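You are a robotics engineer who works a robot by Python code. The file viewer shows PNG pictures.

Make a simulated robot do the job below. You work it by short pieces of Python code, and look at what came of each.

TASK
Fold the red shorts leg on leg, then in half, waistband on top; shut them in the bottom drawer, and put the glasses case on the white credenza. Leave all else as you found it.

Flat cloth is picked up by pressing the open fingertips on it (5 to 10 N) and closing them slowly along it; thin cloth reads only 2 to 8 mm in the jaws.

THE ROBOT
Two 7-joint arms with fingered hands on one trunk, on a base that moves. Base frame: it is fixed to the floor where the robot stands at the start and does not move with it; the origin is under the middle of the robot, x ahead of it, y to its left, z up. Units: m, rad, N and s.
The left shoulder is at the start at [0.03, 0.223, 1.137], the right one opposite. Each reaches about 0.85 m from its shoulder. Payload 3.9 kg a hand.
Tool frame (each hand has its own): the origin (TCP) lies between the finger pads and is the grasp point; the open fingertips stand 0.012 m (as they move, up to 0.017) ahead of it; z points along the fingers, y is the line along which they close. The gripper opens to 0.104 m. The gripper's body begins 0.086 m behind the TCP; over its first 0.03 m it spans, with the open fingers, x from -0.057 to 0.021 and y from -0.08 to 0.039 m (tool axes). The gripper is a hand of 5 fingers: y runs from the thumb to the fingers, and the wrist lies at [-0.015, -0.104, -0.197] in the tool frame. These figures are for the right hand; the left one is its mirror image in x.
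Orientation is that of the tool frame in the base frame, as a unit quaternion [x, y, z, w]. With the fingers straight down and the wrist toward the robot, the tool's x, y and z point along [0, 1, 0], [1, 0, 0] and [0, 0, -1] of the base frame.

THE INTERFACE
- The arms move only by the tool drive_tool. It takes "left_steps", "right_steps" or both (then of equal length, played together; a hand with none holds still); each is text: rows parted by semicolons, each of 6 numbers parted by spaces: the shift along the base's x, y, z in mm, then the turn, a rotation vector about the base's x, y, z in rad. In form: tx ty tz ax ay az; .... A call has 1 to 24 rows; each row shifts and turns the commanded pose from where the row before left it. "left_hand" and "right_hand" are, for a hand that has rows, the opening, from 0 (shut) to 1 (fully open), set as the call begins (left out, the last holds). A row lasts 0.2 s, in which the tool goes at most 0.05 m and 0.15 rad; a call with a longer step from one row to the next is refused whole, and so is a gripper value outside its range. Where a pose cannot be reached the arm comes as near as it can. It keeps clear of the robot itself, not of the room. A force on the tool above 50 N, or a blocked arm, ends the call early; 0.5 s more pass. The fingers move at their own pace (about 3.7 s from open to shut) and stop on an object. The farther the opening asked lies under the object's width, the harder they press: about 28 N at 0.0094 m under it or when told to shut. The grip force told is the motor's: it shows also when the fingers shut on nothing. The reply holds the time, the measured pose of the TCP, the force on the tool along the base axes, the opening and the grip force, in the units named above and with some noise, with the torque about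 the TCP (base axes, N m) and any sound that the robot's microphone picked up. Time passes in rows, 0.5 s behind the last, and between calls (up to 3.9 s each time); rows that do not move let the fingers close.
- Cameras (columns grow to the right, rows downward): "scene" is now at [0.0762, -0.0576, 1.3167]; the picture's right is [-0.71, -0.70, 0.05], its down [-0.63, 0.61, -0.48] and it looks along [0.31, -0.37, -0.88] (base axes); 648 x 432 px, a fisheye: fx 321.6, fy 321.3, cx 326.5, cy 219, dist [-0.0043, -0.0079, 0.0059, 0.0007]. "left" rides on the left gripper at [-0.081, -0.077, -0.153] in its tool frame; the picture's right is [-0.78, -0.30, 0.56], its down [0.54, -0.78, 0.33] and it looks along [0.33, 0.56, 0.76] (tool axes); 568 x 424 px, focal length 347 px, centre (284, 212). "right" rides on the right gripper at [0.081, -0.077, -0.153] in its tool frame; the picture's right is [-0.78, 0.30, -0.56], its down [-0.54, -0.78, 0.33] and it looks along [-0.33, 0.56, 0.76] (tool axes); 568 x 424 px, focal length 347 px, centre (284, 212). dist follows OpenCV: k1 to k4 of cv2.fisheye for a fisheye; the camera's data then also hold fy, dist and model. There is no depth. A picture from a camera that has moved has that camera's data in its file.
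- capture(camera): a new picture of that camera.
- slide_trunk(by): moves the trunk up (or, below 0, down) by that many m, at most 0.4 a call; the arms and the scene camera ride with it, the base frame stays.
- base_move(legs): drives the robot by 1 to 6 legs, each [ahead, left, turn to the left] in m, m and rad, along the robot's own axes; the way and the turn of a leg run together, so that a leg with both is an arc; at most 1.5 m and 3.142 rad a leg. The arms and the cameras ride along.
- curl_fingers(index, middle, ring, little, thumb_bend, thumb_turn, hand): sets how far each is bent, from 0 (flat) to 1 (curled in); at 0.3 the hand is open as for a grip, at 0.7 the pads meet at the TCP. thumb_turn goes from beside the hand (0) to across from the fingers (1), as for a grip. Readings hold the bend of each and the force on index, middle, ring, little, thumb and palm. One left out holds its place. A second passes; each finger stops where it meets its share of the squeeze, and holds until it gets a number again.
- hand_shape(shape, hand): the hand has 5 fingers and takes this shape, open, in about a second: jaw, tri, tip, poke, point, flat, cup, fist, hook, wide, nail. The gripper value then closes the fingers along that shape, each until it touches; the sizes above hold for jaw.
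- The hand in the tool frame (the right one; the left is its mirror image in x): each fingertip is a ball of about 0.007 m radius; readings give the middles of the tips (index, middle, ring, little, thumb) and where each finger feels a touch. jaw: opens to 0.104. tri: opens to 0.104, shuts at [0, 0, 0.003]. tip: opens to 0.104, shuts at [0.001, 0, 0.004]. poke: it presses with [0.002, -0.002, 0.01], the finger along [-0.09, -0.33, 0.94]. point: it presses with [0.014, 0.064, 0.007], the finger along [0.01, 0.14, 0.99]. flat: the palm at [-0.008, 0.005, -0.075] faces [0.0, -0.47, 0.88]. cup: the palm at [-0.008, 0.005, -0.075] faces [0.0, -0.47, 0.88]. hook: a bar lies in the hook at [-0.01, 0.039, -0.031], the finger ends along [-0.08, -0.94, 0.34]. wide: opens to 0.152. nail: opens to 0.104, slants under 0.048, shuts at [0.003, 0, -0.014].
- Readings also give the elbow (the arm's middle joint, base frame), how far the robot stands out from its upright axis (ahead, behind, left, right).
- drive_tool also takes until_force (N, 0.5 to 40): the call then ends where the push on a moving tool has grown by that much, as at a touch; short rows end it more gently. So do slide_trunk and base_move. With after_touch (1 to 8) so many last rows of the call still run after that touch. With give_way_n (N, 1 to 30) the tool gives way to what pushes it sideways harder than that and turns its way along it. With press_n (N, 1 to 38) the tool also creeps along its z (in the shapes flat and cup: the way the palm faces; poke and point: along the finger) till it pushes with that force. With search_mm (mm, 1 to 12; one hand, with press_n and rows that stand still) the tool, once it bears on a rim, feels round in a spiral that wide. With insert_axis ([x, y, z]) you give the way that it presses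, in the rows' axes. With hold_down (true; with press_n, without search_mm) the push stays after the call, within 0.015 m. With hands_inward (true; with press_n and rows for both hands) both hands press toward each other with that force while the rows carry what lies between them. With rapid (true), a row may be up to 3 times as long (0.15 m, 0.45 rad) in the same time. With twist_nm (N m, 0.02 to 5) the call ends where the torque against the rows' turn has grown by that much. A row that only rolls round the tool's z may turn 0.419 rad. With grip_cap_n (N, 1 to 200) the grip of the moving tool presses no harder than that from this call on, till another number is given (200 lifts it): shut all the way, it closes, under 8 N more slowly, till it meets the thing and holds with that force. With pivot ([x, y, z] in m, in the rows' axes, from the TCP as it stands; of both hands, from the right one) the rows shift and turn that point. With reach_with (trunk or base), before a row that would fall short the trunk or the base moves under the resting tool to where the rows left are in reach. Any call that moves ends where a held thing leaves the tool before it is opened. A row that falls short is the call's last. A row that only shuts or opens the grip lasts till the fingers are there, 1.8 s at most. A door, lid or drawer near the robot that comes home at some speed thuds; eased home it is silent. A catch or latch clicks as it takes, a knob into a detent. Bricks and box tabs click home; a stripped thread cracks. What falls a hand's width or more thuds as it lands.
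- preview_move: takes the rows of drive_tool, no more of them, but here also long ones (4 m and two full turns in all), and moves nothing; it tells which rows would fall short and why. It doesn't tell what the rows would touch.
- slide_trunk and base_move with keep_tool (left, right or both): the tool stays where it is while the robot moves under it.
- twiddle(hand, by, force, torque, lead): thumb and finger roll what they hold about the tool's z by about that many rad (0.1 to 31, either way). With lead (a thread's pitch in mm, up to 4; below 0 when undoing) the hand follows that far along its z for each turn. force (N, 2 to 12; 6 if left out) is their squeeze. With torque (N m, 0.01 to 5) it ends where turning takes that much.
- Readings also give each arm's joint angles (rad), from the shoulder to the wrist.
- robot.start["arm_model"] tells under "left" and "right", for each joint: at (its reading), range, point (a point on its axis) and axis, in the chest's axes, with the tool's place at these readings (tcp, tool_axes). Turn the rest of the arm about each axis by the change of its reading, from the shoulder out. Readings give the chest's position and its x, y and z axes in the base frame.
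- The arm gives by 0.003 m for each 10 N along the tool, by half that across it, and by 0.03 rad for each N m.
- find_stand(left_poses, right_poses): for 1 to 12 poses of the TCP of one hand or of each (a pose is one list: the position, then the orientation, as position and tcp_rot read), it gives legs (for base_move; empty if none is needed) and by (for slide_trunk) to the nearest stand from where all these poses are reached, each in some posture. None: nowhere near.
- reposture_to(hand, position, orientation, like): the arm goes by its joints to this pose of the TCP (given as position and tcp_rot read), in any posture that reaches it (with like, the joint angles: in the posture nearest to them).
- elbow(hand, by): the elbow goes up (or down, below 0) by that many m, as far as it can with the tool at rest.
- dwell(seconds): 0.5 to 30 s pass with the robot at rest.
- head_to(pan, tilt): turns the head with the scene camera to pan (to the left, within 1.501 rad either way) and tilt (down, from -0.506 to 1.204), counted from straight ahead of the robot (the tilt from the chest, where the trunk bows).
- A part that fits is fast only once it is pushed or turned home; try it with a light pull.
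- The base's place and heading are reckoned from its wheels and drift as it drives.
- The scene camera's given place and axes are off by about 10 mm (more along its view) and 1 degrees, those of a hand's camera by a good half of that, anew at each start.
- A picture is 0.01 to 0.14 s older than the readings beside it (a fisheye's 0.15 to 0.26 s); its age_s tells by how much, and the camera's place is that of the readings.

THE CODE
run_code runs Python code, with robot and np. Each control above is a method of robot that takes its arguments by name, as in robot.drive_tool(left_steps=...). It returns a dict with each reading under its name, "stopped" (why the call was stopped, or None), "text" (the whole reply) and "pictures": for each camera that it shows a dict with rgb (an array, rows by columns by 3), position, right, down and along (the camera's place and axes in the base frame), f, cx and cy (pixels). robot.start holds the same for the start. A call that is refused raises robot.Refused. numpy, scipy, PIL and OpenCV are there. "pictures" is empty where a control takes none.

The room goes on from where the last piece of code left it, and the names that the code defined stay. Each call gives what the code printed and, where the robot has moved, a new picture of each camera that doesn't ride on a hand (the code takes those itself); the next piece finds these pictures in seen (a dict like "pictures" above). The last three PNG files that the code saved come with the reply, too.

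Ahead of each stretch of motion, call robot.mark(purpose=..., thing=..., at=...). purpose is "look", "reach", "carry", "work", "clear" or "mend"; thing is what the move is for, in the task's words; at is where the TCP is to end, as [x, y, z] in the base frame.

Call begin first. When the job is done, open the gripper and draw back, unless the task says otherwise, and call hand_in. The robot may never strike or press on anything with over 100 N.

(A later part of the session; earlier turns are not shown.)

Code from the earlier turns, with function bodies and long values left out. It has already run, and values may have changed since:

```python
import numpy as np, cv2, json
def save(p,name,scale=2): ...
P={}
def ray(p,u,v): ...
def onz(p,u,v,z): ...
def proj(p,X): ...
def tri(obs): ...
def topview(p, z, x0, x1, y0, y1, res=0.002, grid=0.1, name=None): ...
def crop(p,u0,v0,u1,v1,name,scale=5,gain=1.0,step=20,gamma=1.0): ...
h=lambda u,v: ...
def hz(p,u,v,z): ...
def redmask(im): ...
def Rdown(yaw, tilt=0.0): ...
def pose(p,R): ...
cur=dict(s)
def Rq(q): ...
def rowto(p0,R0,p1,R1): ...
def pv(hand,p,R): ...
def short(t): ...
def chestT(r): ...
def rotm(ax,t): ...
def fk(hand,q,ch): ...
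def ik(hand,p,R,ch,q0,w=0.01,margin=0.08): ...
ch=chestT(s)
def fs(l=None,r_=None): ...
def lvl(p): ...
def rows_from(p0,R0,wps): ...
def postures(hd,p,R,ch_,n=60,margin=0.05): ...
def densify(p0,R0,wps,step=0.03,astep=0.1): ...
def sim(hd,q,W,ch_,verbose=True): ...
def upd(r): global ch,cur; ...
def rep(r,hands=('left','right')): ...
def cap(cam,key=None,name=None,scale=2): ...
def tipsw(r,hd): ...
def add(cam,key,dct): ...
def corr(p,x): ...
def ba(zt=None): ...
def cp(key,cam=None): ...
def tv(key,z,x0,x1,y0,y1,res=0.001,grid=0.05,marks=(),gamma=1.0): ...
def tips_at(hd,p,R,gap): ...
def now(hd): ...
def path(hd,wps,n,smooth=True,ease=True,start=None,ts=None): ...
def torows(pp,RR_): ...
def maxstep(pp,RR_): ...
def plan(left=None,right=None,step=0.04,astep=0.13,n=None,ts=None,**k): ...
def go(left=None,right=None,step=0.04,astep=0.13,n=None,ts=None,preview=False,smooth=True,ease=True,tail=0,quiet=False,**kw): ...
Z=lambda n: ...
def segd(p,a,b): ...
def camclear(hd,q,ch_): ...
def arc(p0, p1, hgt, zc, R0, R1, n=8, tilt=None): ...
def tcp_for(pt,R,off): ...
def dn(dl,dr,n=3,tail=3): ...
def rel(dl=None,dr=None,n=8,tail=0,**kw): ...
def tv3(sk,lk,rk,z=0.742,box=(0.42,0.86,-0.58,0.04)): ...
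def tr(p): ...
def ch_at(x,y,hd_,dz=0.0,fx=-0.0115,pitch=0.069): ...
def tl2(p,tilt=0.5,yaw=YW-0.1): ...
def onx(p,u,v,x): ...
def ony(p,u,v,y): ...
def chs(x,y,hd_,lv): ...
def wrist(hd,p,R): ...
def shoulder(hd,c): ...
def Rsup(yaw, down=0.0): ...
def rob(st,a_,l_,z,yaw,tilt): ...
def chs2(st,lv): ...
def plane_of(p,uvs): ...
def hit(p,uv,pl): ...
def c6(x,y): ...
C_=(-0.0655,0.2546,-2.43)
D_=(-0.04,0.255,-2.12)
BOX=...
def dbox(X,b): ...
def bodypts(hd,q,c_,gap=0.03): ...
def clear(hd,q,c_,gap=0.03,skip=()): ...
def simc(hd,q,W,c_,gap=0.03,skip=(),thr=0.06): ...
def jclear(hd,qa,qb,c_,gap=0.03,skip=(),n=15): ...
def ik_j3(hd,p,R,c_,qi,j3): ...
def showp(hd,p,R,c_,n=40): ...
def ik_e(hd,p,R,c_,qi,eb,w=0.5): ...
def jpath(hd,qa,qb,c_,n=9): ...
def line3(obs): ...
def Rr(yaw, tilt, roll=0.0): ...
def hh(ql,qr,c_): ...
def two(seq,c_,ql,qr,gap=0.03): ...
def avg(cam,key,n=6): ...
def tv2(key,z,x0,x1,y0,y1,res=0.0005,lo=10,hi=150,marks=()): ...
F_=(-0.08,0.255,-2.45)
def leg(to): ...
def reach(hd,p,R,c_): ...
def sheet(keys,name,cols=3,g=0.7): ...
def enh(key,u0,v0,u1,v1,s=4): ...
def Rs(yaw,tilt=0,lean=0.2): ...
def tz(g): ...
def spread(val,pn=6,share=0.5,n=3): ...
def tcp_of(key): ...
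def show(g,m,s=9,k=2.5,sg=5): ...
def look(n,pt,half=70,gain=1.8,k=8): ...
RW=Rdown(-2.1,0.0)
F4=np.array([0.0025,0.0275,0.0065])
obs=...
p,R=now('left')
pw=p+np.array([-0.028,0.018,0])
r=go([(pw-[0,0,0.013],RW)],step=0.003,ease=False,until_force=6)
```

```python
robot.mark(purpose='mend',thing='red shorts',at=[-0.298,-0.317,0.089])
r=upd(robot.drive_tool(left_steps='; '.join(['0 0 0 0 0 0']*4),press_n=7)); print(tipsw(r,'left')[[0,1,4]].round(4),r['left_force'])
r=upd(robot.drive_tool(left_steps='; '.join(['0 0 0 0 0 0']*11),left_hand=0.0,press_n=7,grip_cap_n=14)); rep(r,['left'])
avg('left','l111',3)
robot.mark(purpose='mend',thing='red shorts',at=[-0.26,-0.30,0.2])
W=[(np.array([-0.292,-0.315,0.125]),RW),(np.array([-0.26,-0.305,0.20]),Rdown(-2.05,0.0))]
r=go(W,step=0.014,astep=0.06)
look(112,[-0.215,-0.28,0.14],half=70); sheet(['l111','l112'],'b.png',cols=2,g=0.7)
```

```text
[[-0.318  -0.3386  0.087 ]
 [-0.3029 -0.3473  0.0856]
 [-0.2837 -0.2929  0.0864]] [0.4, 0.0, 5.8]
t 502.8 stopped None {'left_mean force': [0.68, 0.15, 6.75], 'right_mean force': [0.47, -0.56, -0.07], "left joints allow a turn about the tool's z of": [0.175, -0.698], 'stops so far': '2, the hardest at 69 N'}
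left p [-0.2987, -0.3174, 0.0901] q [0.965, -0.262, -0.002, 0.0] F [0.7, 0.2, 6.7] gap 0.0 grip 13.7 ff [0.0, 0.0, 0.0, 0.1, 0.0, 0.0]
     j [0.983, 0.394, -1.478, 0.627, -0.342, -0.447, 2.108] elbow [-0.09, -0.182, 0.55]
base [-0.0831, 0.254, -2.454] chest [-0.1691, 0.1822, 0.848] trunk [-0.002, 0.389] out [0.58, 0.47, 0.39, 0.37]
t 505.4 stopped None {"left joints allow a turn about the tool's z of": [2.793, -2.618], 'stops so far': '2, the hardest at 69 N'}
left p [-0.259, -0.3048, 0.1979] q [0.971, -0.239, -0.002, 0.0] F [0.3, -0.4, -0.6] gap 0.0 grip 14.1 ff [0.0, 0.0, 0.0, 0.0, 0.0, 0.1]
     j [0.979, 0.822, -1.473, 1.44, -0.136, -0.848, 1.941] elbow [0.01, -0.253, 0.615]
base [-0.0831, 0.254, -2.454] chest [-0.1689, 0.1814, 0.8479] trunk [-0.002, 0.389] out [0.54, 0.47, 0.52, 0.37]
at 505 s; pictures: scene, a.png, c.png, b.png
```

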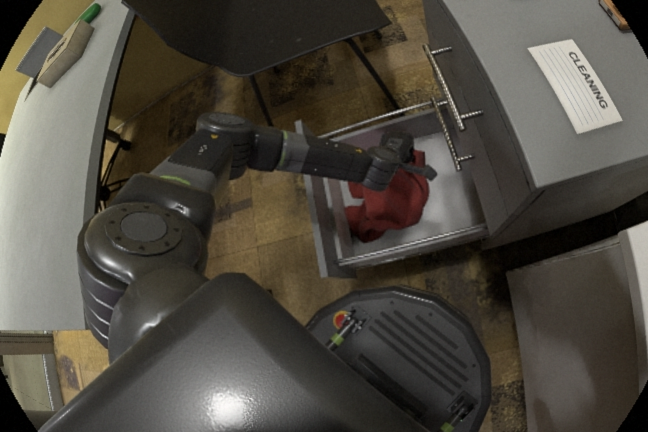

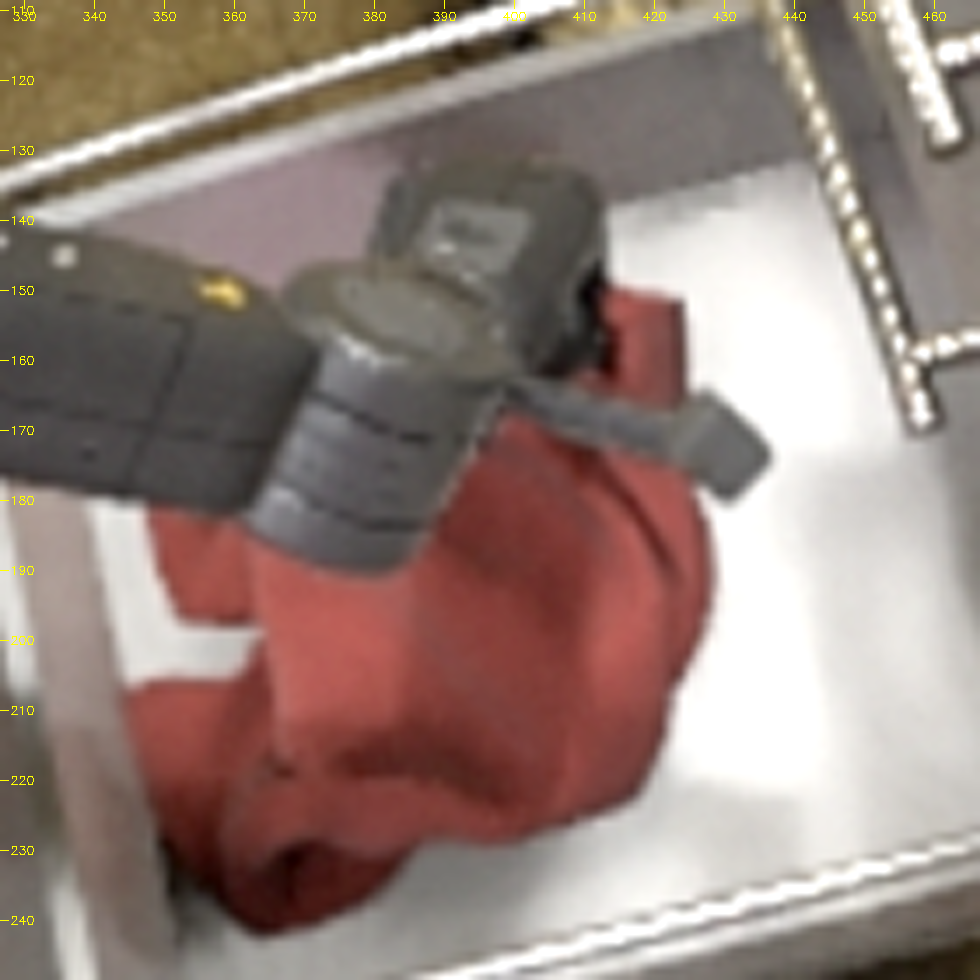

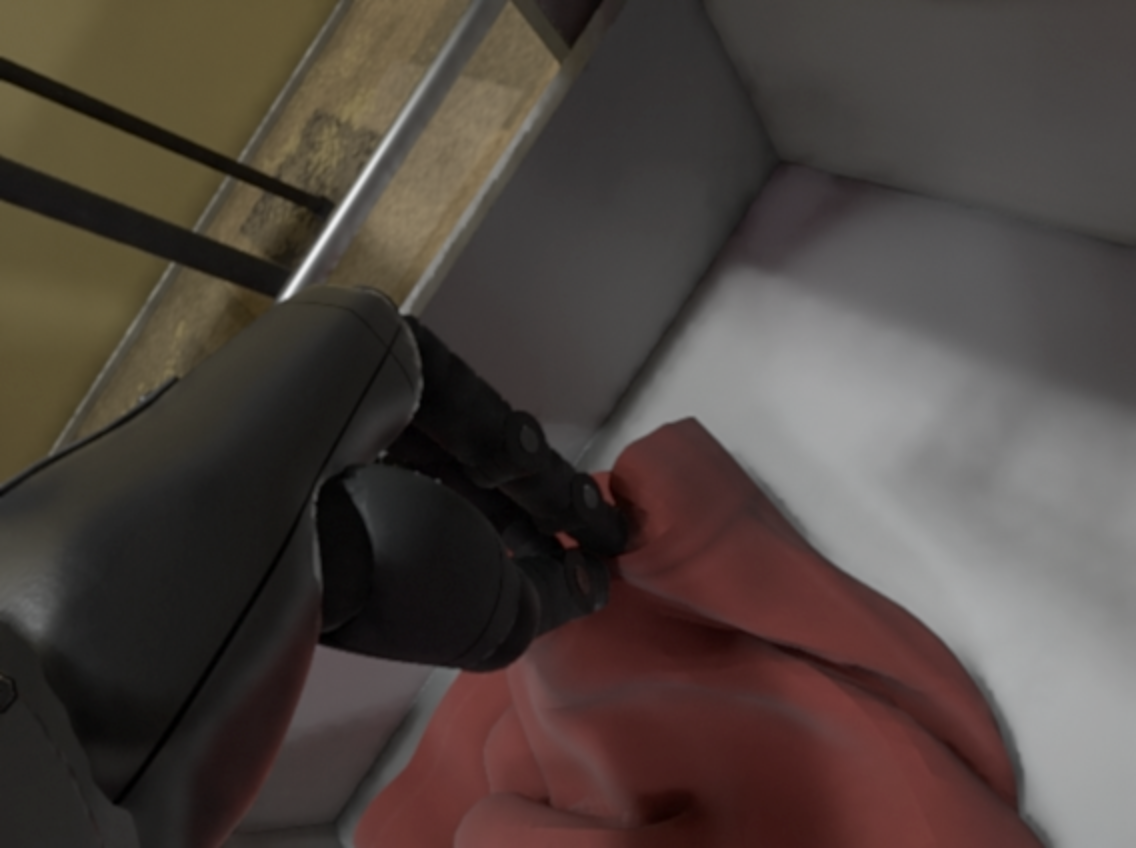

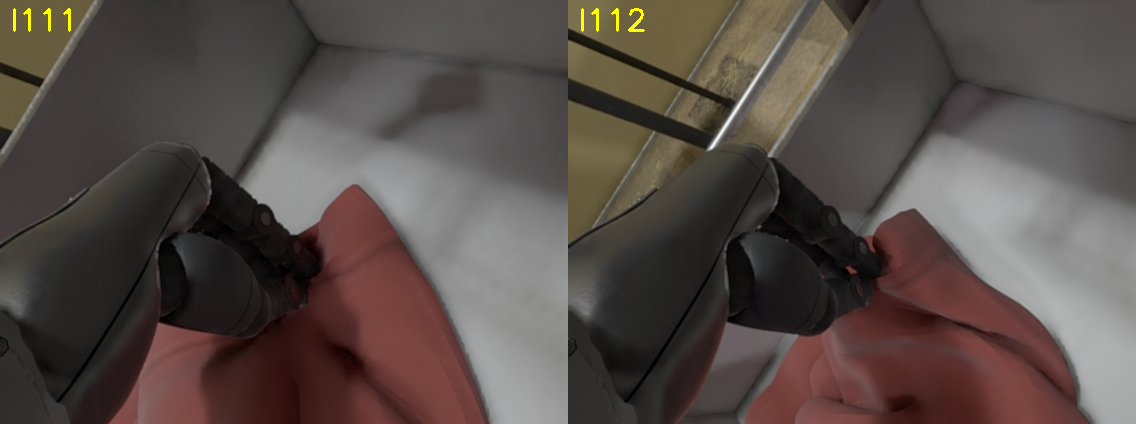

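```python
robot.mark(purpose='mend',thing='red shorts',at=[-0.2,-0.31,0.68])
r=go([(np.array([-0.225,-0.295,0.28]),Rdown(-1.95,0.0)),(np.array([-0.205,-0.30,0.35]),Rdown(-1.9,0.0))],step=0.022,astep=0.06)
avg('scene','s113',3)
if r['left_elbow'][0]<0.13:
    r=upd(robot.slide_trunk(by=0.25)); rep(r)
    r=go([(np.array([-0.19,-0.33,0.68]),Rdown(-1.9,0.0))],step=0.022,tail=3)
look(114,[-0.19,-0.33,0.42],half=75,k=14)
```

```text
t 507.8 stopped None {"left joints allow a turn about the tool's z of": [1.047, -1.745], 'stops so far': '2, the hardest at 69 N'}
left p [-0.2051, -0.3002, 0.3498] q [0.987, -0.163, -0.001, 0.0] F [0.4, -0.1, -1.4] gap 0.0 grip 14.6 ff [0.0, 0.1, 0.1, 0.1, 0.0, 0.0]
     j [1.028, 1.206, -1.417, 2.07, 0.052, -1.183, 1.934] elbow [0.086, -0.285, 0.711]
base [-0.0831, 0.254, -2.454] chest [-0.1685, 0.1814, 0.8484] trunk [-0.002, 0.389] out [0.5, 0.47, 0.59, 0.37]
t 511.6 stopped None {'stops so far': '2, the hardest at 69 N'}
left p [-0.2047, -0.2999, 0.5997] q [0.987, -0.163, 0.0, -0.001] F [0.3, -0.4, -2.4] gap 0.0 grip 13.9 ff [0.0, 0.0, 0.0, 0.0, 0.1, 0.0]
     j [0.326, 0.771, -0.771, 1.562, 0.099, -1.049, 1.368] elbow [0.121, -0.151, 0.901]
right p [-0.3598, 0.4185, 0.6079] q [0.905, -0.423, -0.023, 0.048] F [0.6, -0.5, 0.1] gap 0.0307 grip 0.1 ff [0.2, 0.0, 0.0, 0.0, 0.0, 0.0]
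     j [-1.068, 0.305, 0.131, 2.07, 0.176, -0.197, 0.155] elbow [-0.097, 0.662, 0.986]
base [-0.0831, 0.254, -2.454] chest [-0.0698, 0.263, 1.1363] trunk [-0.252, 0.139] out [0.5, 0.39, 0.52, 0.38]
t 514.3 stopped None {'left_mean force': [0.17, -0.2, -2.38], 'right_mean force': [0.56, -0.47, -0.09], "left joints allow a turn about the tool's z of": [0.873, -2.269], 'stops so far': '2, the hardest at 69 N'}
left p [-0.1903, -0.3309, 0.6796] q [0.987, -0.163, 0.0, -0.001] F [0.2, -0.3, -2.4] gap 0.0 grip 14.0 ff [0.1, 0.0, 0.1, 0.0, 0.0, 0.0]
     j [0.358, 0.929, -0.686, 1.738, 0.279, -1.152, 1.279] elbow [0.146, -0.1779, 0.941]
base [-0.0831, 0.254, -2.454] chest [-0.0695, 0.263, 1.1364] trunk [-0.252, 0.139] out [0.5, 0.39, 0.56, 0.38]
at 515 s; pictures: scene, a.png, c.png
```

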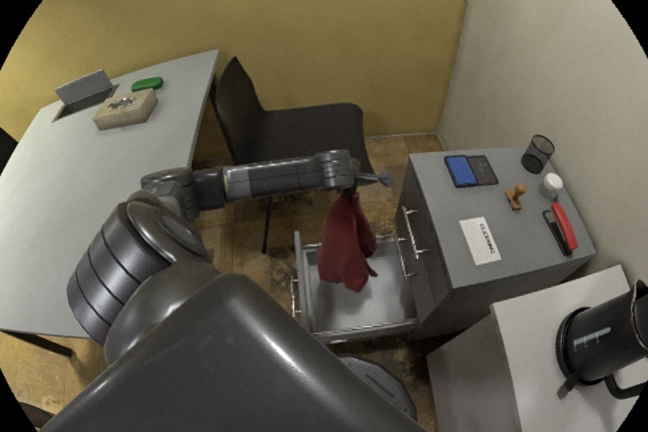

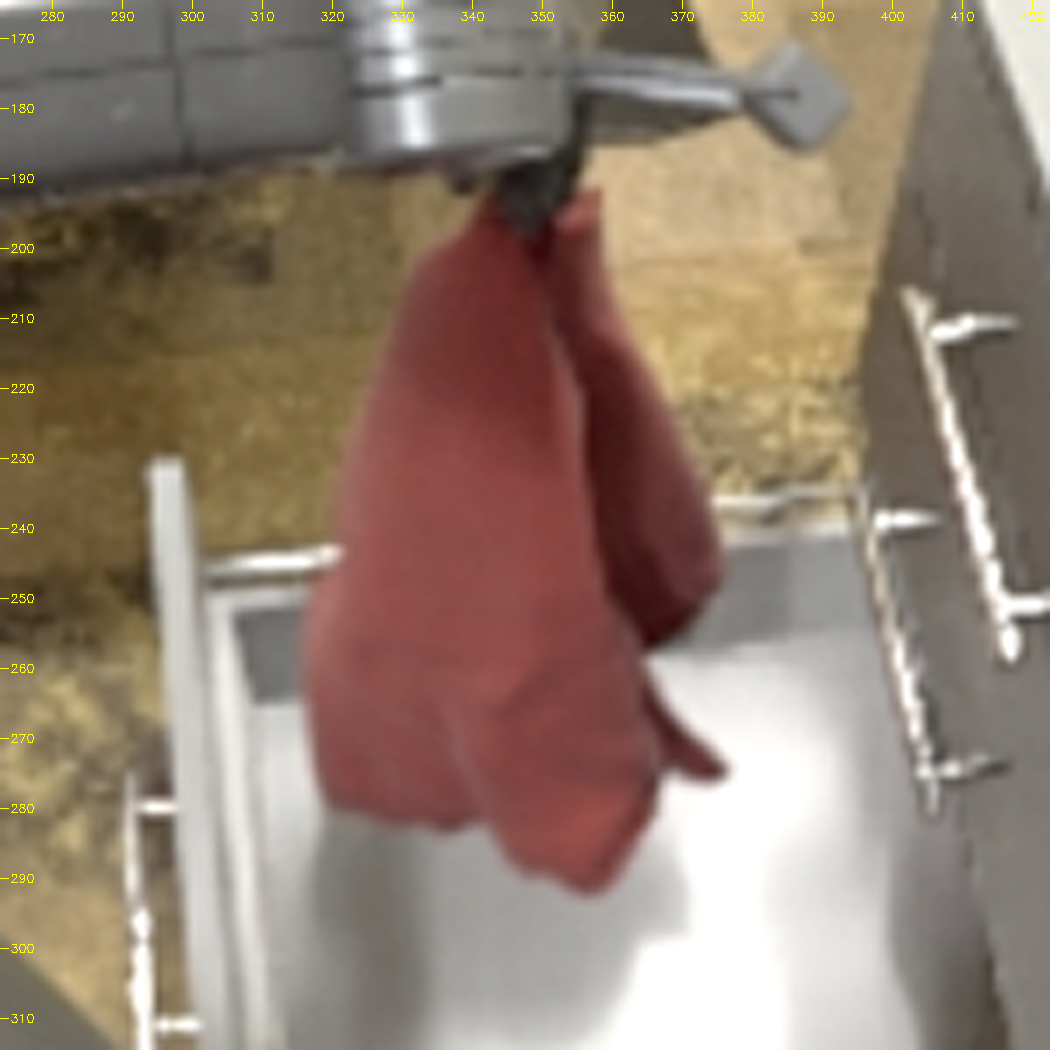

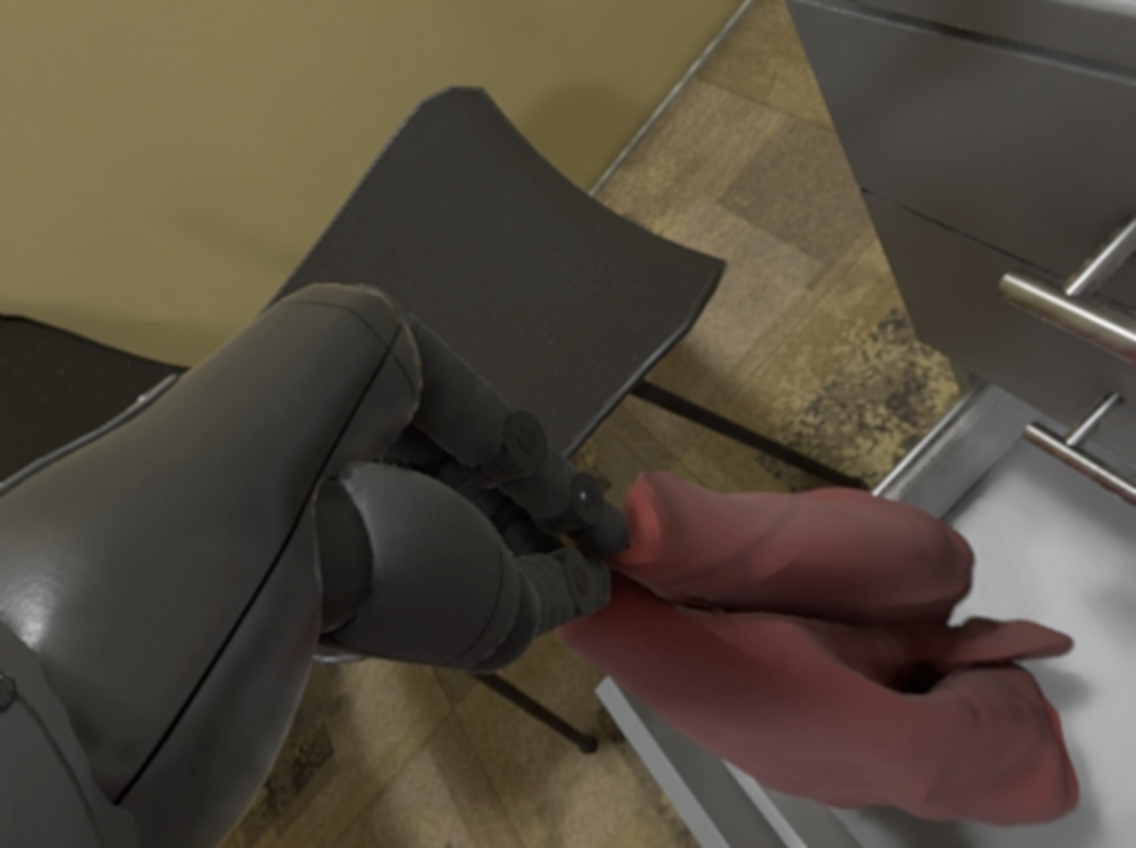

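```python
def tcp_of(key):
    p=P[key]; sg=1 if key[0]=='l' else -1
    Rc=np.array([p['right'],p['down'],p['along']]).T
    Rt=np.array([[-0.78,-0.30,0.56],[0.54,-0.78,0.33],[0.33,0.56,0.76]]).T if sg==1 else np.array([[-0.78,0.30,-0.56],[-0.54,-0.78,0.33],[-0.33,0.56,0.76]]).T
    R=Rc@np.linalg.inv(Rt); t=np.array(p['position'])-R@np.array([-0.081*sg,-0.077,-0.153]); y=R[:,1]
    return '%s yaw %.2f tilt %.2f xz %.2f'%(t.round(3),np.arctan2(y[1],y[0]),np.arcsin(y[2]),R[2,0])
for n in range(1,49):
    o=[]
    if 's%d'%n in P: o.append('S '+str(np.round(P['s%d'%n]['position'],2)))
    for c in 'lr':
        if c+str(n) in P: o.append(c+' '+tcp_of(c+str(n)))
    if o: print(n,' | '.join(o))
print(C_,D_,F_)
sheet(['a','s5','s6','s7','s8','s11','s12','s13','s14','s15','s16','s17'],'a.png',g=0.9)
sheet(['s18','s19','s20','s22','s23','s24','s25','s26','s27','s28','s29','s30'],'b.png',g=0.9)
```

```text
1 S [ 0.1  -0.05  1.32] | r [ 0.292 -0.414  0.859] yaw 0.10 tilt 0.00 xz 0.01
2 l [ 0.492 -0.036  0.768] yaw -0.25 tilt -0.00 xz -0.01 | r [ 0.297 -0.412  0.767] yaw 0.04 tilt -0.00 xz 0.00
3 l [ 0.492 -0.036  0.743] yaw -0.25 tilt 0.01 xz -0.01 | r [ 0.297 -0.412  0.742] yaw 0.04 tilt 0.00 xz 0.00
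4 l [ 0.491 -0.037  0.744] yaw -0.25 tilt 0.00 xz -0.01 | r [ 0.297 -0.411  0.743] yaw 0.04 tilt 0.00 xz 0.00
5 S [ 0.09 -0.05  1.33] | l [ 0.404 -0.037  0.788] yaw -0.22 tilt 0.25 xz 0.00 | r [ 0.211 -0.408  0.833] yaw 0.08 tilt 0.42 xz 0.00
6 S [ 0.1  -0.05  1.32] | l [ 0.604 -0.066  0.814] yaw -0.30 tilt 0.06 xz -0.01 | r [ 0.63  -0.468  0.875] yaw -0.35 tilt 0.17 xz 0.00
7 S [ 0.1  -0.05  1.32] | l [ 0.63  -0.07   0.762] yaw -0.30 tilt -0.00 xz -0.00 | r [ 0.684 -0.477  0.762] yaw -0.46 tilt 0.04 xz 0.01
8 S [ 0.1  -0.05  1.32] | l [ 0.63  -0.07   0.765] yaw -0.30 tilt -0.00 xz -0.00 | r [ 0.684 -0.477  0.765] yaw -0.46 tilt 0.04 xz 0.00
9 l [ 0.631 -0.123  0.768] yaw -0.38 tilt 0.50 xz -0.00 | r [ 0.653 -0.381  0.77 ] yaw -0.21 tilt 0.55 xz 0.01
10 l [ 0.631 -0.122  0.756] yaw -0.38 tilt 0.50 xz -0.01 | r [ 0.652 -0.38   0.756] yaw -0.21 tilt 0.55 xz 0.01
11 S [ 0.1  -0.05  1.33] | l [ 0.67  -0.123  0.753] yaw -0.38 tilt 0.50 xz -0.01 | r [ 0.704 -0.385  0.753] yaw -0.21 tilt 0.55 xz 0.01
12 S [ 0.1  -0.05  1.32] | l [ 0.629 -0.112  0.753] yaw -0.38 tilt 0.54 xz -0.00 | r [ 0.653 -0.361  0.754] yaw -0.20 tilt 0.59 xz 0.00
13 S [ 0.1  -0.05  1.32] | l [ 0.66  -0.106  0.752] yaw -0.38 tilt 0.54 xz -0.00 | r [ 0.693 -0.353  0.753] yaw -0.20 tilt 0.60 xz -0.00
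14 S [ 0.1  -0.05  1.32] | l [ 0.727 -0.107  0.77 ] yaw -0.37 tilt 0.55 xz -0.00 | r [ 0.781 -0.353  0.773] yaw -0.21 tilt 0.60 xz 0.01
15 S [ 0.1  -0.05  1.32] | l [0.62 0.   0.87] yaw -0.39 tilt 0.20 xz -0.01 | r [ 0.68  -0.468  0.759] yaw -0.42 tilt 0.61 xz 0.00
16 S [ 0.1  -0.05  1.32] | r [ 0.76  -0.492  0.773] yaw -0.43 tilt 0.62 xz 0.01
17 S [ 0.1  -0.05  1.33] | r [ 0.48  -0.28   0.928] yaw -0.01 tilt 0.64 xz 0.00
18 S [ 0.08 -0.    1.3 ]
19 S [0.02 0.02 1.3 ] | l [ 0.617 -0.042  0.87 ] yaw -1.11 tilt 0.00 xz -0.00 | r [-0.202 -0.412  0.93 ] yaw -1.45 tilt 0.65 xz 0.00
20 S [0.08 0.02 1.32] | l [ 0.631 -0.08   0.771] yaw -1.73 tilt -0.00 xz 0.00
21 l [ 0.631 -0.088  0.745] yaw -1.72 tilt -0.00 xz 0.00
22 S [0.08 0.02 1.32] | l [ 0.632 -0.089  0.746] yaw -1.72 tilt 0.00 xz -0.00
23 S [0.08 0.02 1.32] | l [ 0.635 -0.058  0.837] yaw -1.73 tilt 0.20 xz -0.01
24 S [0.08 0.02 1.32] | l [ 0.576 -0.339  0.779] yaw -1.73 tilt -0.45 xz 0.00
25 S [0.08 0.02 1.32] | l [ 0.576 -0.343  0.786] yaw -1.73 tilt -0.15 xz -0.00
26 S [0.08 0.02 1.32] | l [ 0.578 -0.305  0.781] yaw -1.82 tilt 0.50 xz -0.00
27 S [0.08 0.02 1.32] | l [ 0.573 -0.355  0.778] yaw -1.83 tilt 0.50 xz -0.00
28 S [0.08 0.02 1.32] | l [ 0.562 -0.41   0.821] yaw -1.82 tilt 0.49 xz -0.01
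29 S [0.08 0.03 1.32] | r [-0.275 -0.053  0.608] yaw -1.44 tilt 0.10 xz 0.00
30 S [-0.05  0.14  1.32]
31 S [-0.19  0.08  1.09] | l [-0.16  -0.231  0.561] yaw -1.79 tilt 0.84 xz -0.01
32 S [-0.24  0.03  0.97] | l [-0.075 -0.301  0.451] yaw -1.55 tilt 1.41 xz -0.00
33 S [-0.24  0.03  0.97] | l [-0.079 -0.377  0.455] yaw -1.58 tilt 1.41 xz 0.00
34 l [-0.076 -0.41   0.454] yaw -1.56 tilt 1.41 xz -0.00
35 S [-0.24  0.03  0.97] | l [-0.061 -0.595  0.455] yaw -1.55 tilt 1.40 xz -0.00
36 S [-0.24  0.03  0.97] | l [-0.27  -0.24   0.249] yaw -3.14 tilt 0.45 xz -0.01
37 l [-0.351 -0.237  0.165] yaw -3.13 tilt 0.45 xz -0.01
38 l [-0.312 -0.237  0.159] yaw -3.14 tilt 0.44 xz -0.01
39 S [-0.24  0.03  0.97] | l [-0.023 -0.24   0.16 ] yaw -3.14 tilt 0.45 xz -0.01
40 S [-0.24  0.03  0.97]
41 S [-0.09  0.16  1.32]
42 S [-0.04  0.16  1.32]
43 S [-0.03  0.16  1.32] | l [ 0.63  -0.221  0.814] yaw -1.74 tilt 0.25 xz -0.00
44 l [ 0.628 -0.222  0.75 ] yaw -1.74 tilt 0.25 xz -0.00
45 l [ 0.626 -0.227  0.745] yaw -1.74 tilt 0.10 xz -0.00
46 S [-0.03  0.16  1.32] | l [ 0.624 -0.242  0.747] yaw -1.74 tilt 0.09 xz -0.00
47 S [-0.03  0.16  1.32] | l [ 0.619 -0.265  0.853] yaw -1.73 tilt 0.09 xz -0.01
48 S [-0.03  0.16  1.32] | l [ 0.57 -0.31  1.02] yaw -1.69 tilt 0.20 xz -0.00
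(-0.0655, 0.2546, -2.43) (-0.04, 0.255, -2.12) (-0.08, 0.255, -2.45)
at 515 s; pictures: a.png, b.png
```

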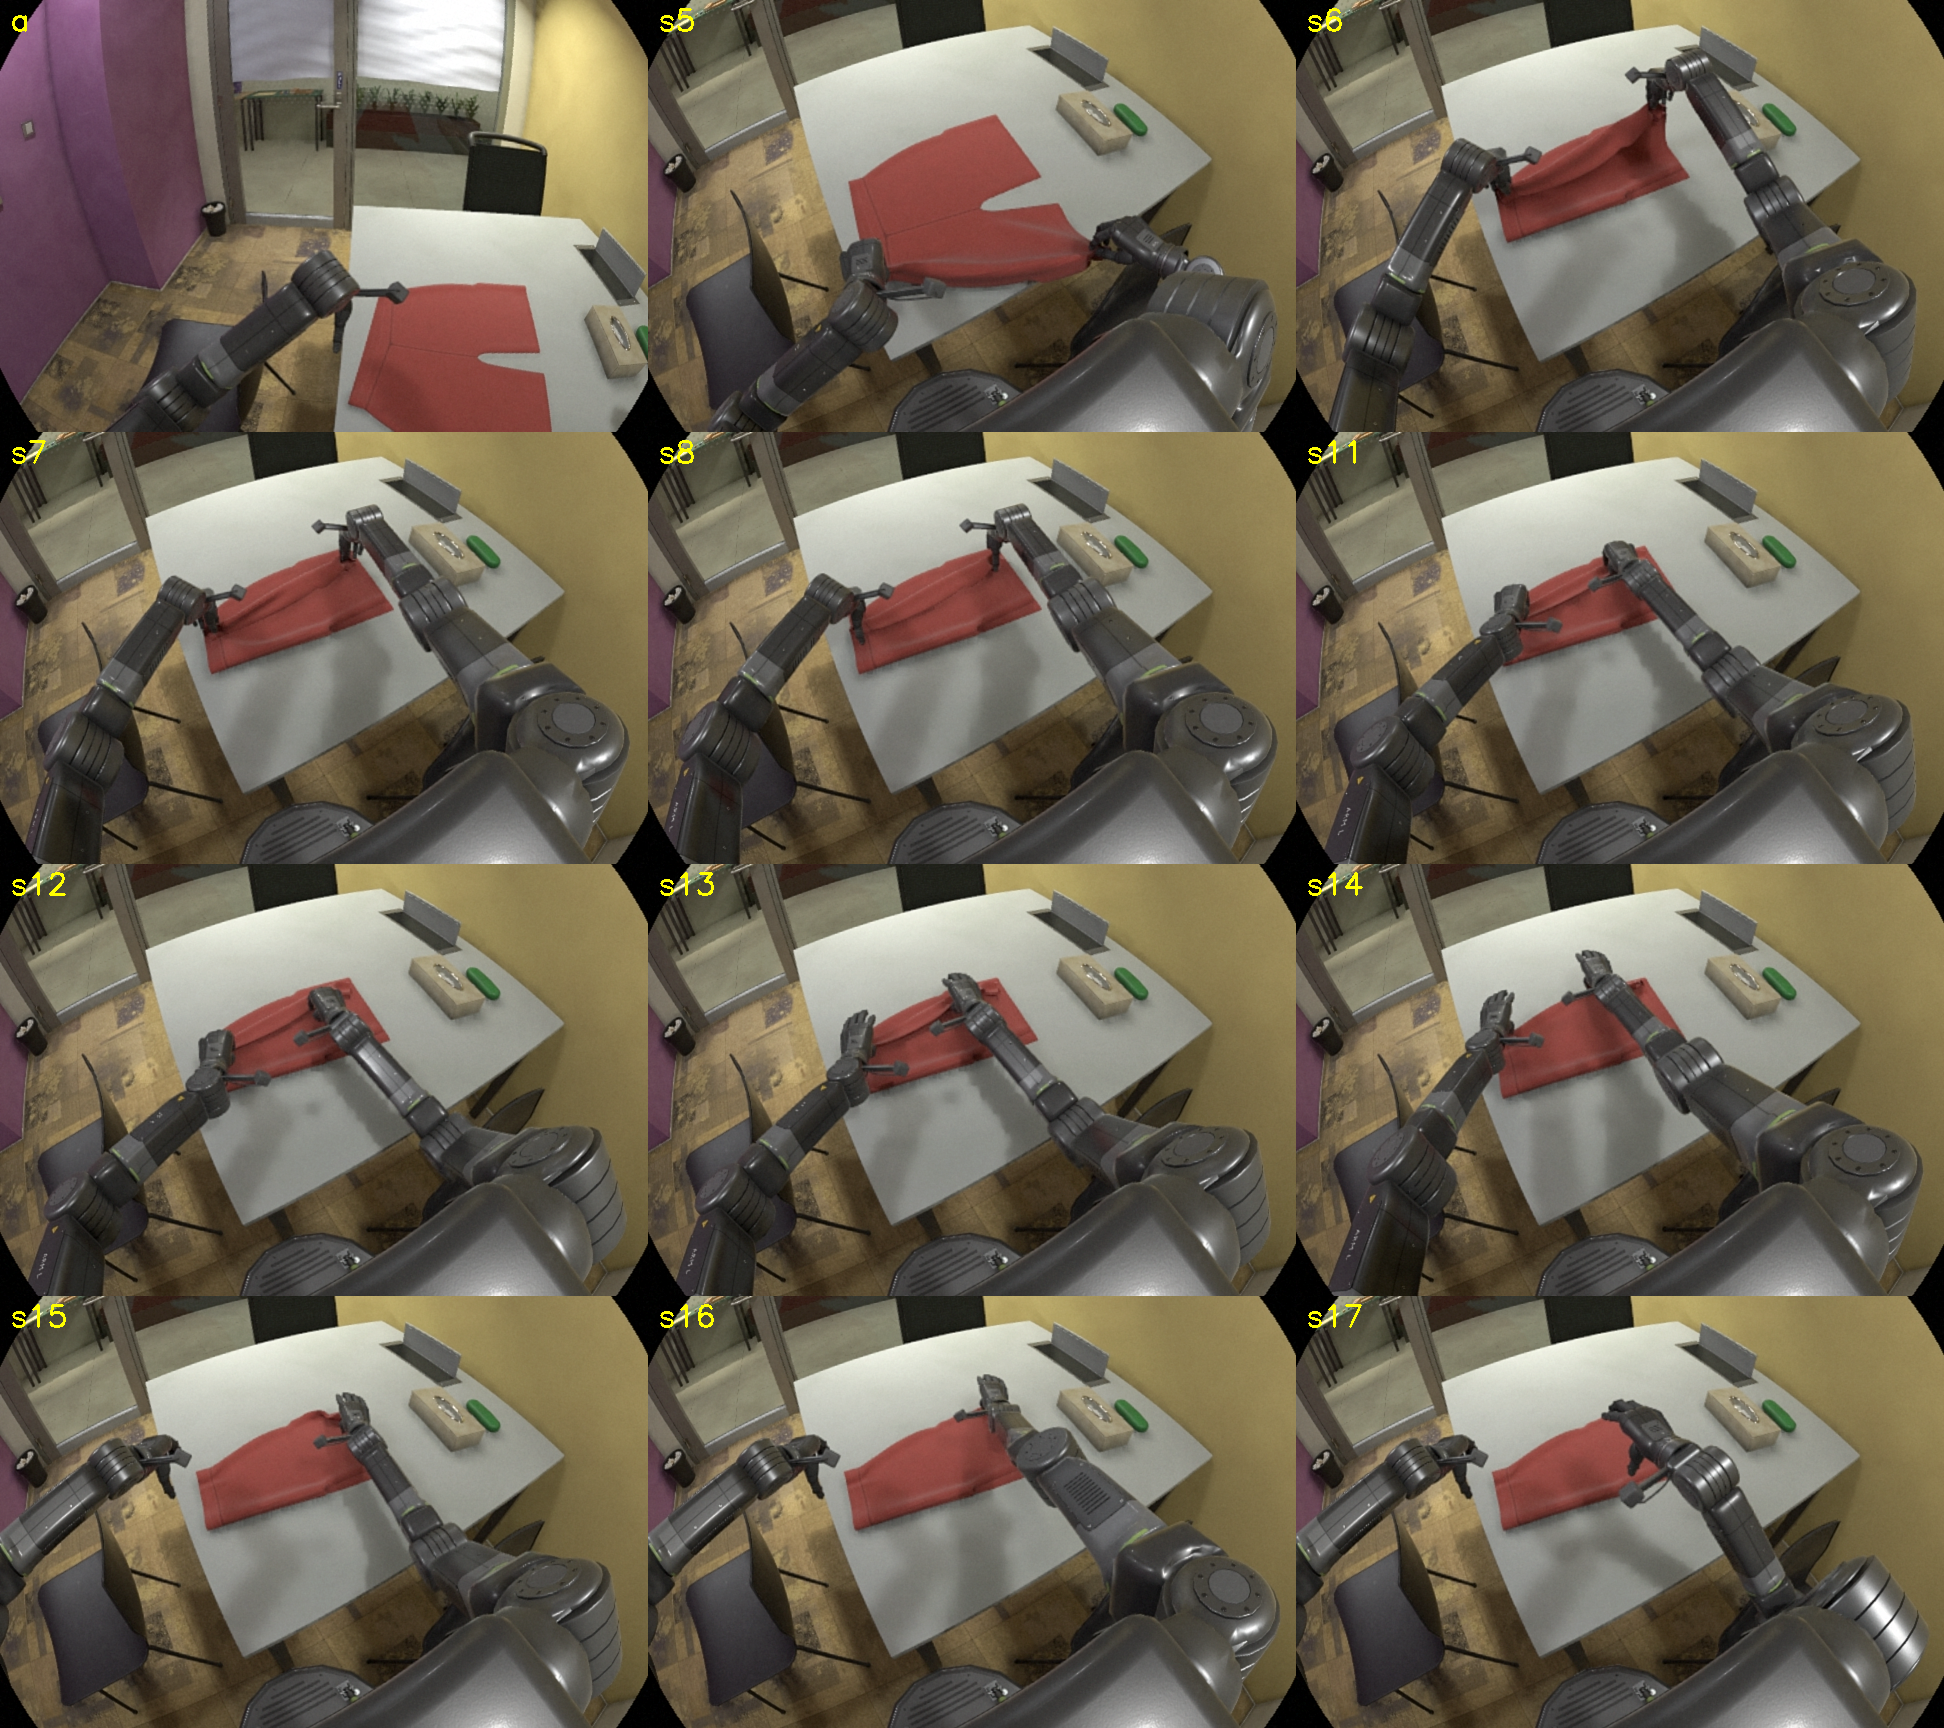

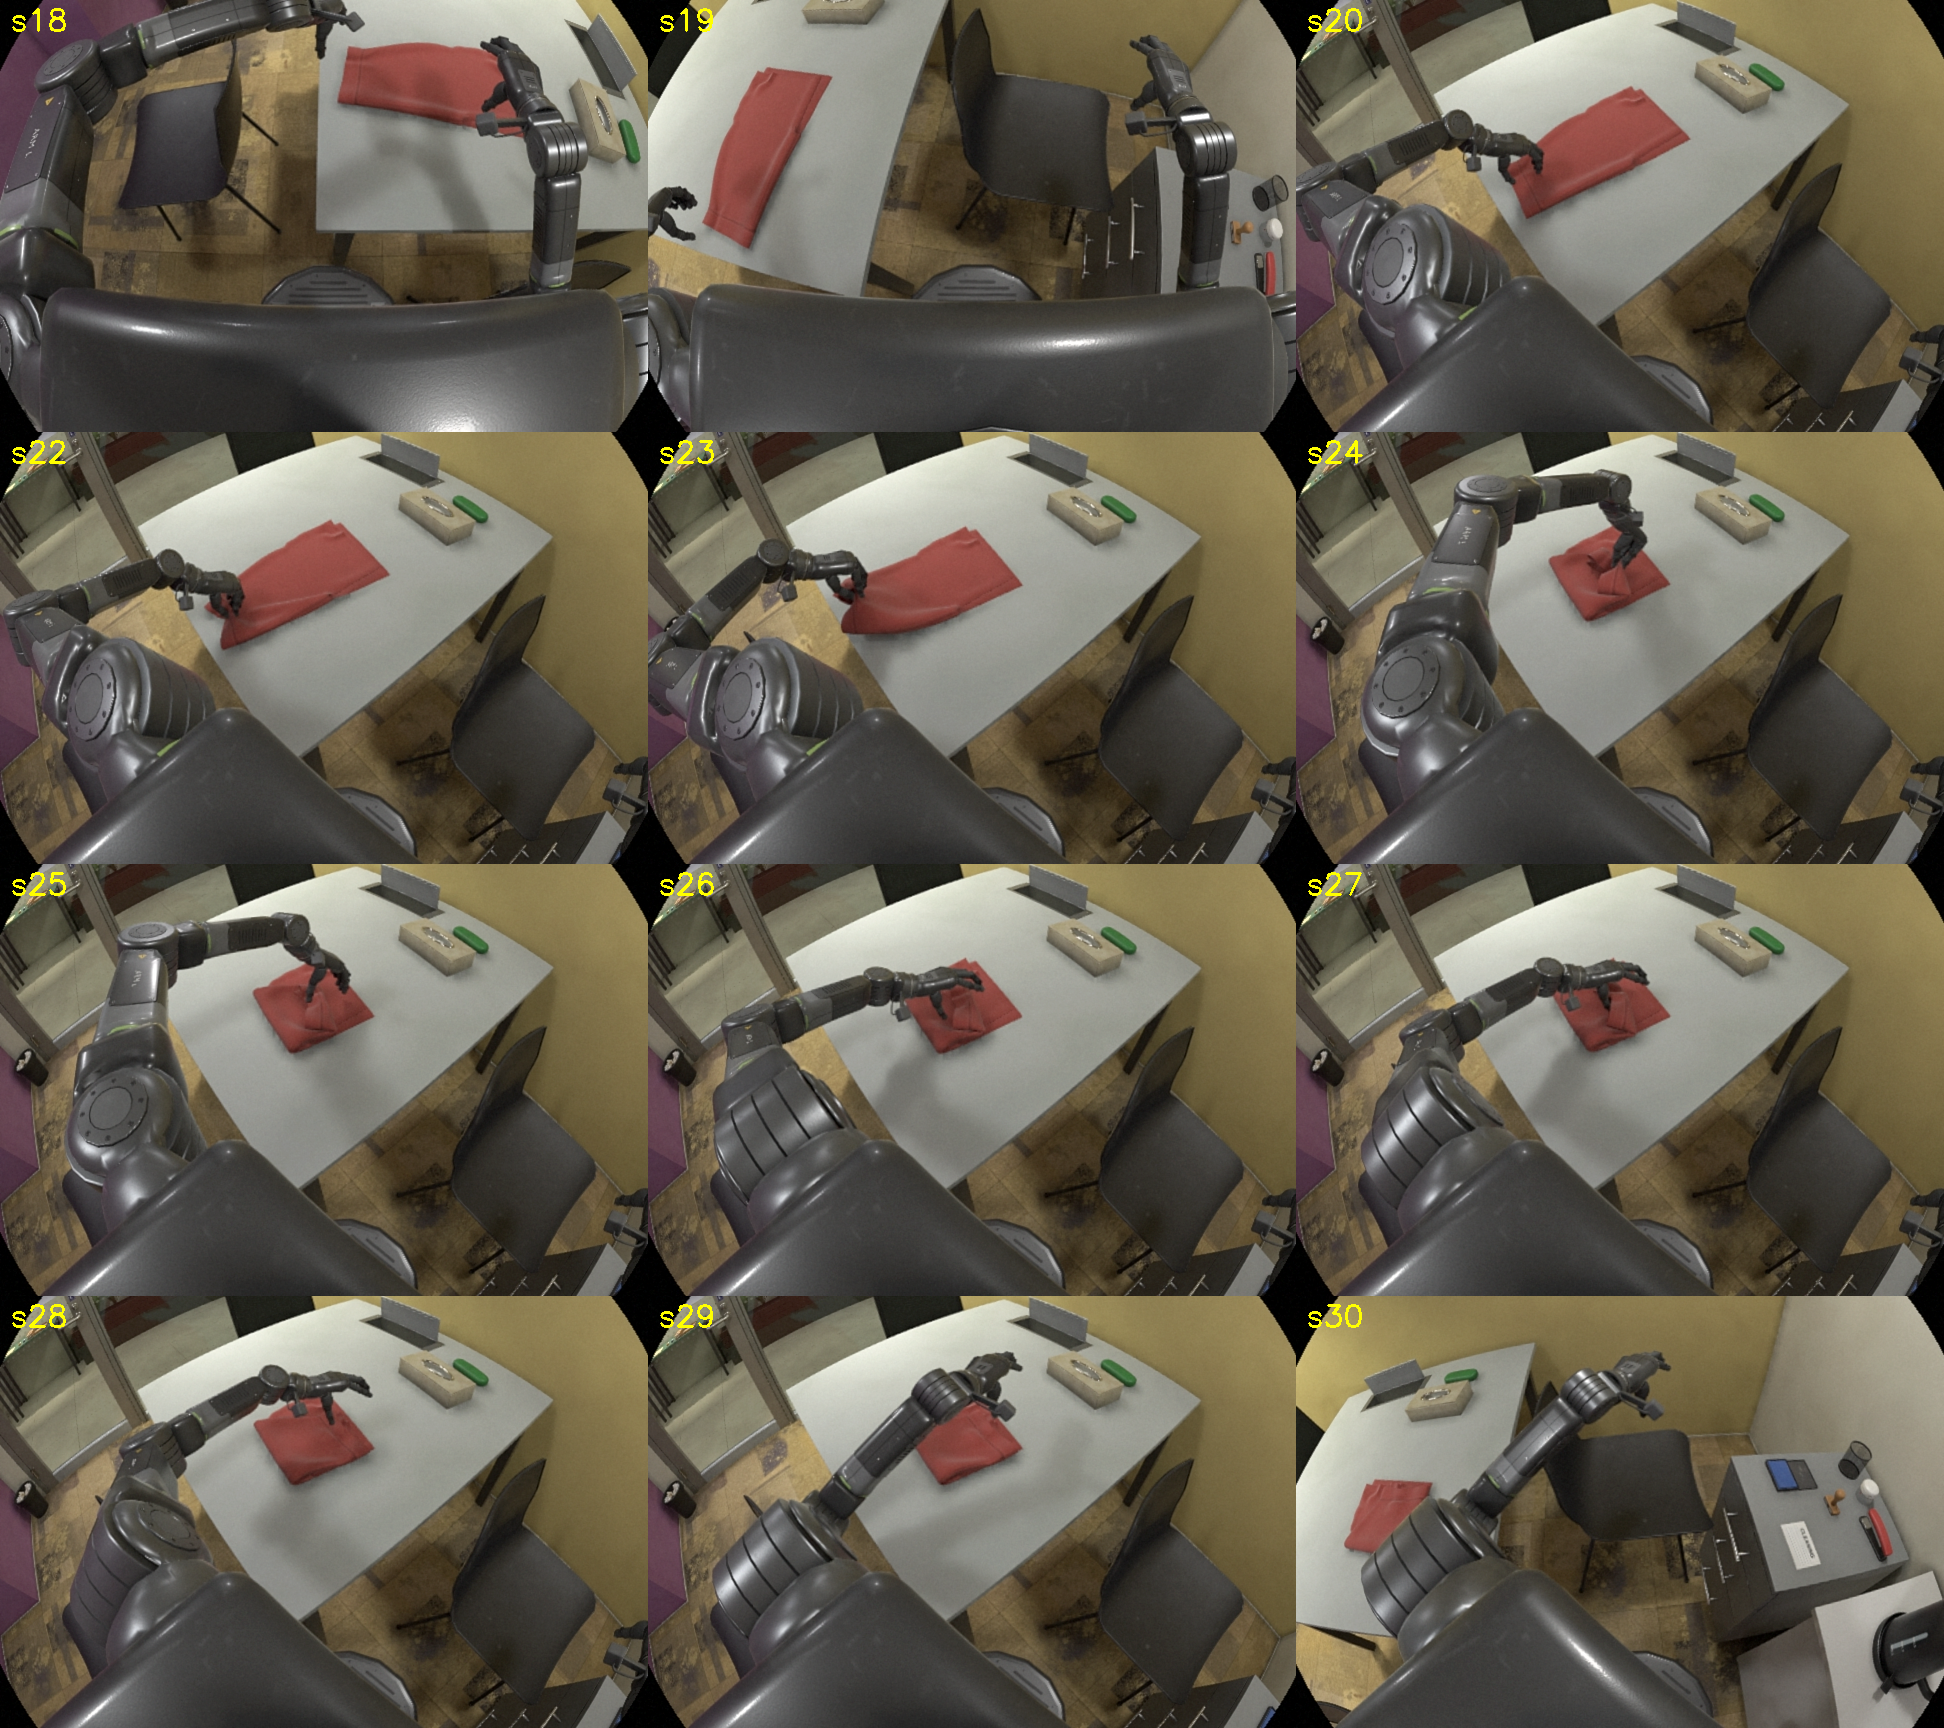

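```python
c_=ch() if callable(ch) else ch
q0=np.array(cur['left_joint angles'])
W=[(np.array([-0.15,-0.35,0.80]),Rdown(-1.8,0.3)),(np.array([0.0,-0.41,0.86]),Rdown(-1.4,0.4)),(np.array([0.18,-0.42,0.87]),Rdown(-0.95,0.4)),(np.array([0.36,-0.33,0.84]),Rdown(-0.5,0.3)),(np.array([0.52,-0.21,0.80]),Rdown(-0.2,0.2)),(np.array([0.63,-0.10,0.765]),Rdown(0.0,0.15))]
simc('left',q0,W,c_,gap=0.02,thr=0.1)
print([round(reach('left',p,R,c_),3) for p,R in W])
go(W[:3],preview=True,step=0.03); go(W,preview=True,step=0.03);
```

```text
[-0.15 -0.35  0.8 ] [ 0.24  1.16 -0.57  2.1   0.07 -1.35  1.52] err 0.0 elb [ 0.2  -0.19  1.  ] {}
    [ 0.   -0.41  0.86] [ 0.05  1.7  -0.56  2.16  0.27 -1.38  2.1 ] err 0.0 elb [ 0.24 -0.2   1.16] {}
    [ 0.18 -0.42  0.87] [ 0.13  2.02 -0.96  2.06  0.5  -1.21  2.5 ] err 0.0 elb [ 0.23 -0.17  1.26] {}
    [ 0.36 -0.33  0.84] [ 0.18  2.12 -1.45  1.97  0.62 -0.92  2.82] err 0.0 elb [ 0.24 -0.15  1.29] {'table': (0.095, 'hand')}
    [ 0.52 -0.21  0.8 ] [ 0.56  2.08 -2.15  1.72  0.54 -0.57  2.97] err 0.0 elb [ 0.29 -0.11  1.26] {'table': (0.057, 'hand')}
    [ 0.63  -0.1    0.765] [ 1.33  2.41 -2.54  1.37  0.77 -0.55  2.27] err 0.0 elb [0.37 0.04 1.19] {'table': (0.022, 'hand')}
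[np.float64(0.348), np.float64(0.334), np.float64(0.36), np.float64(0.382), np.float64(0.442), np.float64(0.514)]
24 rows: ['every row is in reach']
24 rows: ['every row is in reach']
at 519 s; pictures: scene
```

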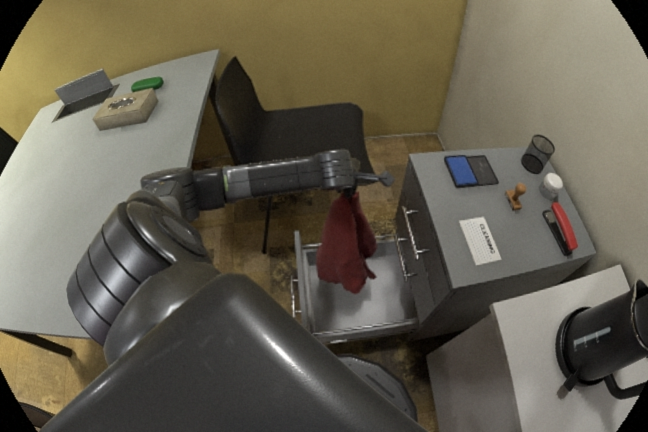

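```python
st=cur['robot x, y, heading']
W0_=[(np.array([-0.19,-0.37,0.78]),Rdown(-1.85,0.3)),(np.array([-0.20,-0.42,0.86]),Rdown(-1.8,0.55))]
q1=simc('left',q0,W0_,c_,gap=0.02,thr=0.1)
G_=(-0.025,0.258,-1.45); lg=leg(G_); print(lg)
qr=np.array(cur['right_joint angles'])
def sweep(legs,ql,qr,lv=0.0,n=8,thr=0.1):
    x,y,th=cur['robot x, y, heading']
    for lg in legs:
        for i in range(n):
            m=th+lg[2]/n/2; x+=(lg[0]*np.cos(m)-lg[1]*np.sin(m))/n; y+=(lg[0]*np.sin(m)+lg[1]*np.cos(m))/n; th+=lg[2]/n
            c=chs2((x,y,th),lv)
            print(np.round([x,y,th],2),'L',fk('left',ql,c)[0].round(2),{k:v for k,v in clear('left',ql,c).items() if v[0]<thr},'R',fk('right',qr,c)[0].round(2),{k:v for k,v in clear('right',qr,c).items() if v[0]<thr})
    return c
BOX['kettle']=((-0.78,0.08,0.72),(-0.555,0.34,0.98))
c5=sweep([lg],q1,qr)
W1_=[(np.array([0.56,-0.145,0.81]),Rdown(-0.5,0.35)),(np.array([0.65,-0.09,0.765]),Rdown(-0.2,0.2))]
simc('left',q1,W1_,c5,gap=0.02,thr=0.1); print([round(reach('left',p,R,c5),3) for p,R in W1_])
```

```text
    [-0.19 -0.37  0.78] [ 0.35  1.02 -0.62  1.94  0.05 -1.27  1.41] err 0.0 elb [ 0.17 -0.19  0.96] {}
    [-0.2  -0.42  0.86] [ 0.43  1.03 -0.59  1.95 -0.13 -1.31  1.42] err 0.0 elb [ 0.16 -0.2   0.97] {}
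[-0.02642421232702815, 0.0547103762185197, 1.0040000000000002]
[-0.08  0.25 -2.33] L [-0.11 -0.43  0.86] {} R [-0.37  0.38  0.61] {'cred': (0.014, 'hand')}
[-0.07  0.25 -2.2 ] L [-0.02 -0.44  0.86] {} R [-0.38  0.34  0.61] {'cred': (0.008, 'hand')}
[-0.06  0.25 -2.08] L [ 0.07 -0.43  0.86] {} R [-0.38  0.3   0.61] {'cred': (0.008, 'hand')}
[-0.05  0.25 -1.95] L [ 0.16 -0.4   0.86] {} R [-0.38  0.26  0.61] {'cred': (0.014, 'hand')}
[-0.05  0.25 -1.83] L [ 0.25 -0.37  0.86] {} R [-0.37  0.22  0.61] {'cred': (0.024, 'hand')}
[-0.04  0.25 -1.7 ] L [ 0.33 -0.33  0.86] {} R [-0.35  0.18  0.61] {'cred': (0.038, 'hand')}
[-0.03  0.25 -1.58] L [ 0.41 -0.27  0.86] {} R [-0.34  0.14  0.61] {'cred': (0.057, 'hand')}
[-0.02  0.26 -1.45] L [ 0.48 -0.21  0.86] {} R [-0.31  0.11  0.61] {'cred': (0.081, 'hand')}
    [ 0.56  -0.145  0.81 ] [ 0.31  1.12 -0.48  1.82  0.09 -1.37  1.54] err 0.0 elb [0.5  0.24 0.99] {'table': (0.064, 'hand')}
    [ 0.65  -0.09   0.765] [ 0.26  1.15 -0.4   1.55  0.29 -1.31  1.59] err 0.0 elb [0.5  0.25 1.  ] {'table': (0.022, 'hand')}
[np.float64(0.419), np.float64(0.48)]
at 519 s; pictures: none, as the robot has not moved
```

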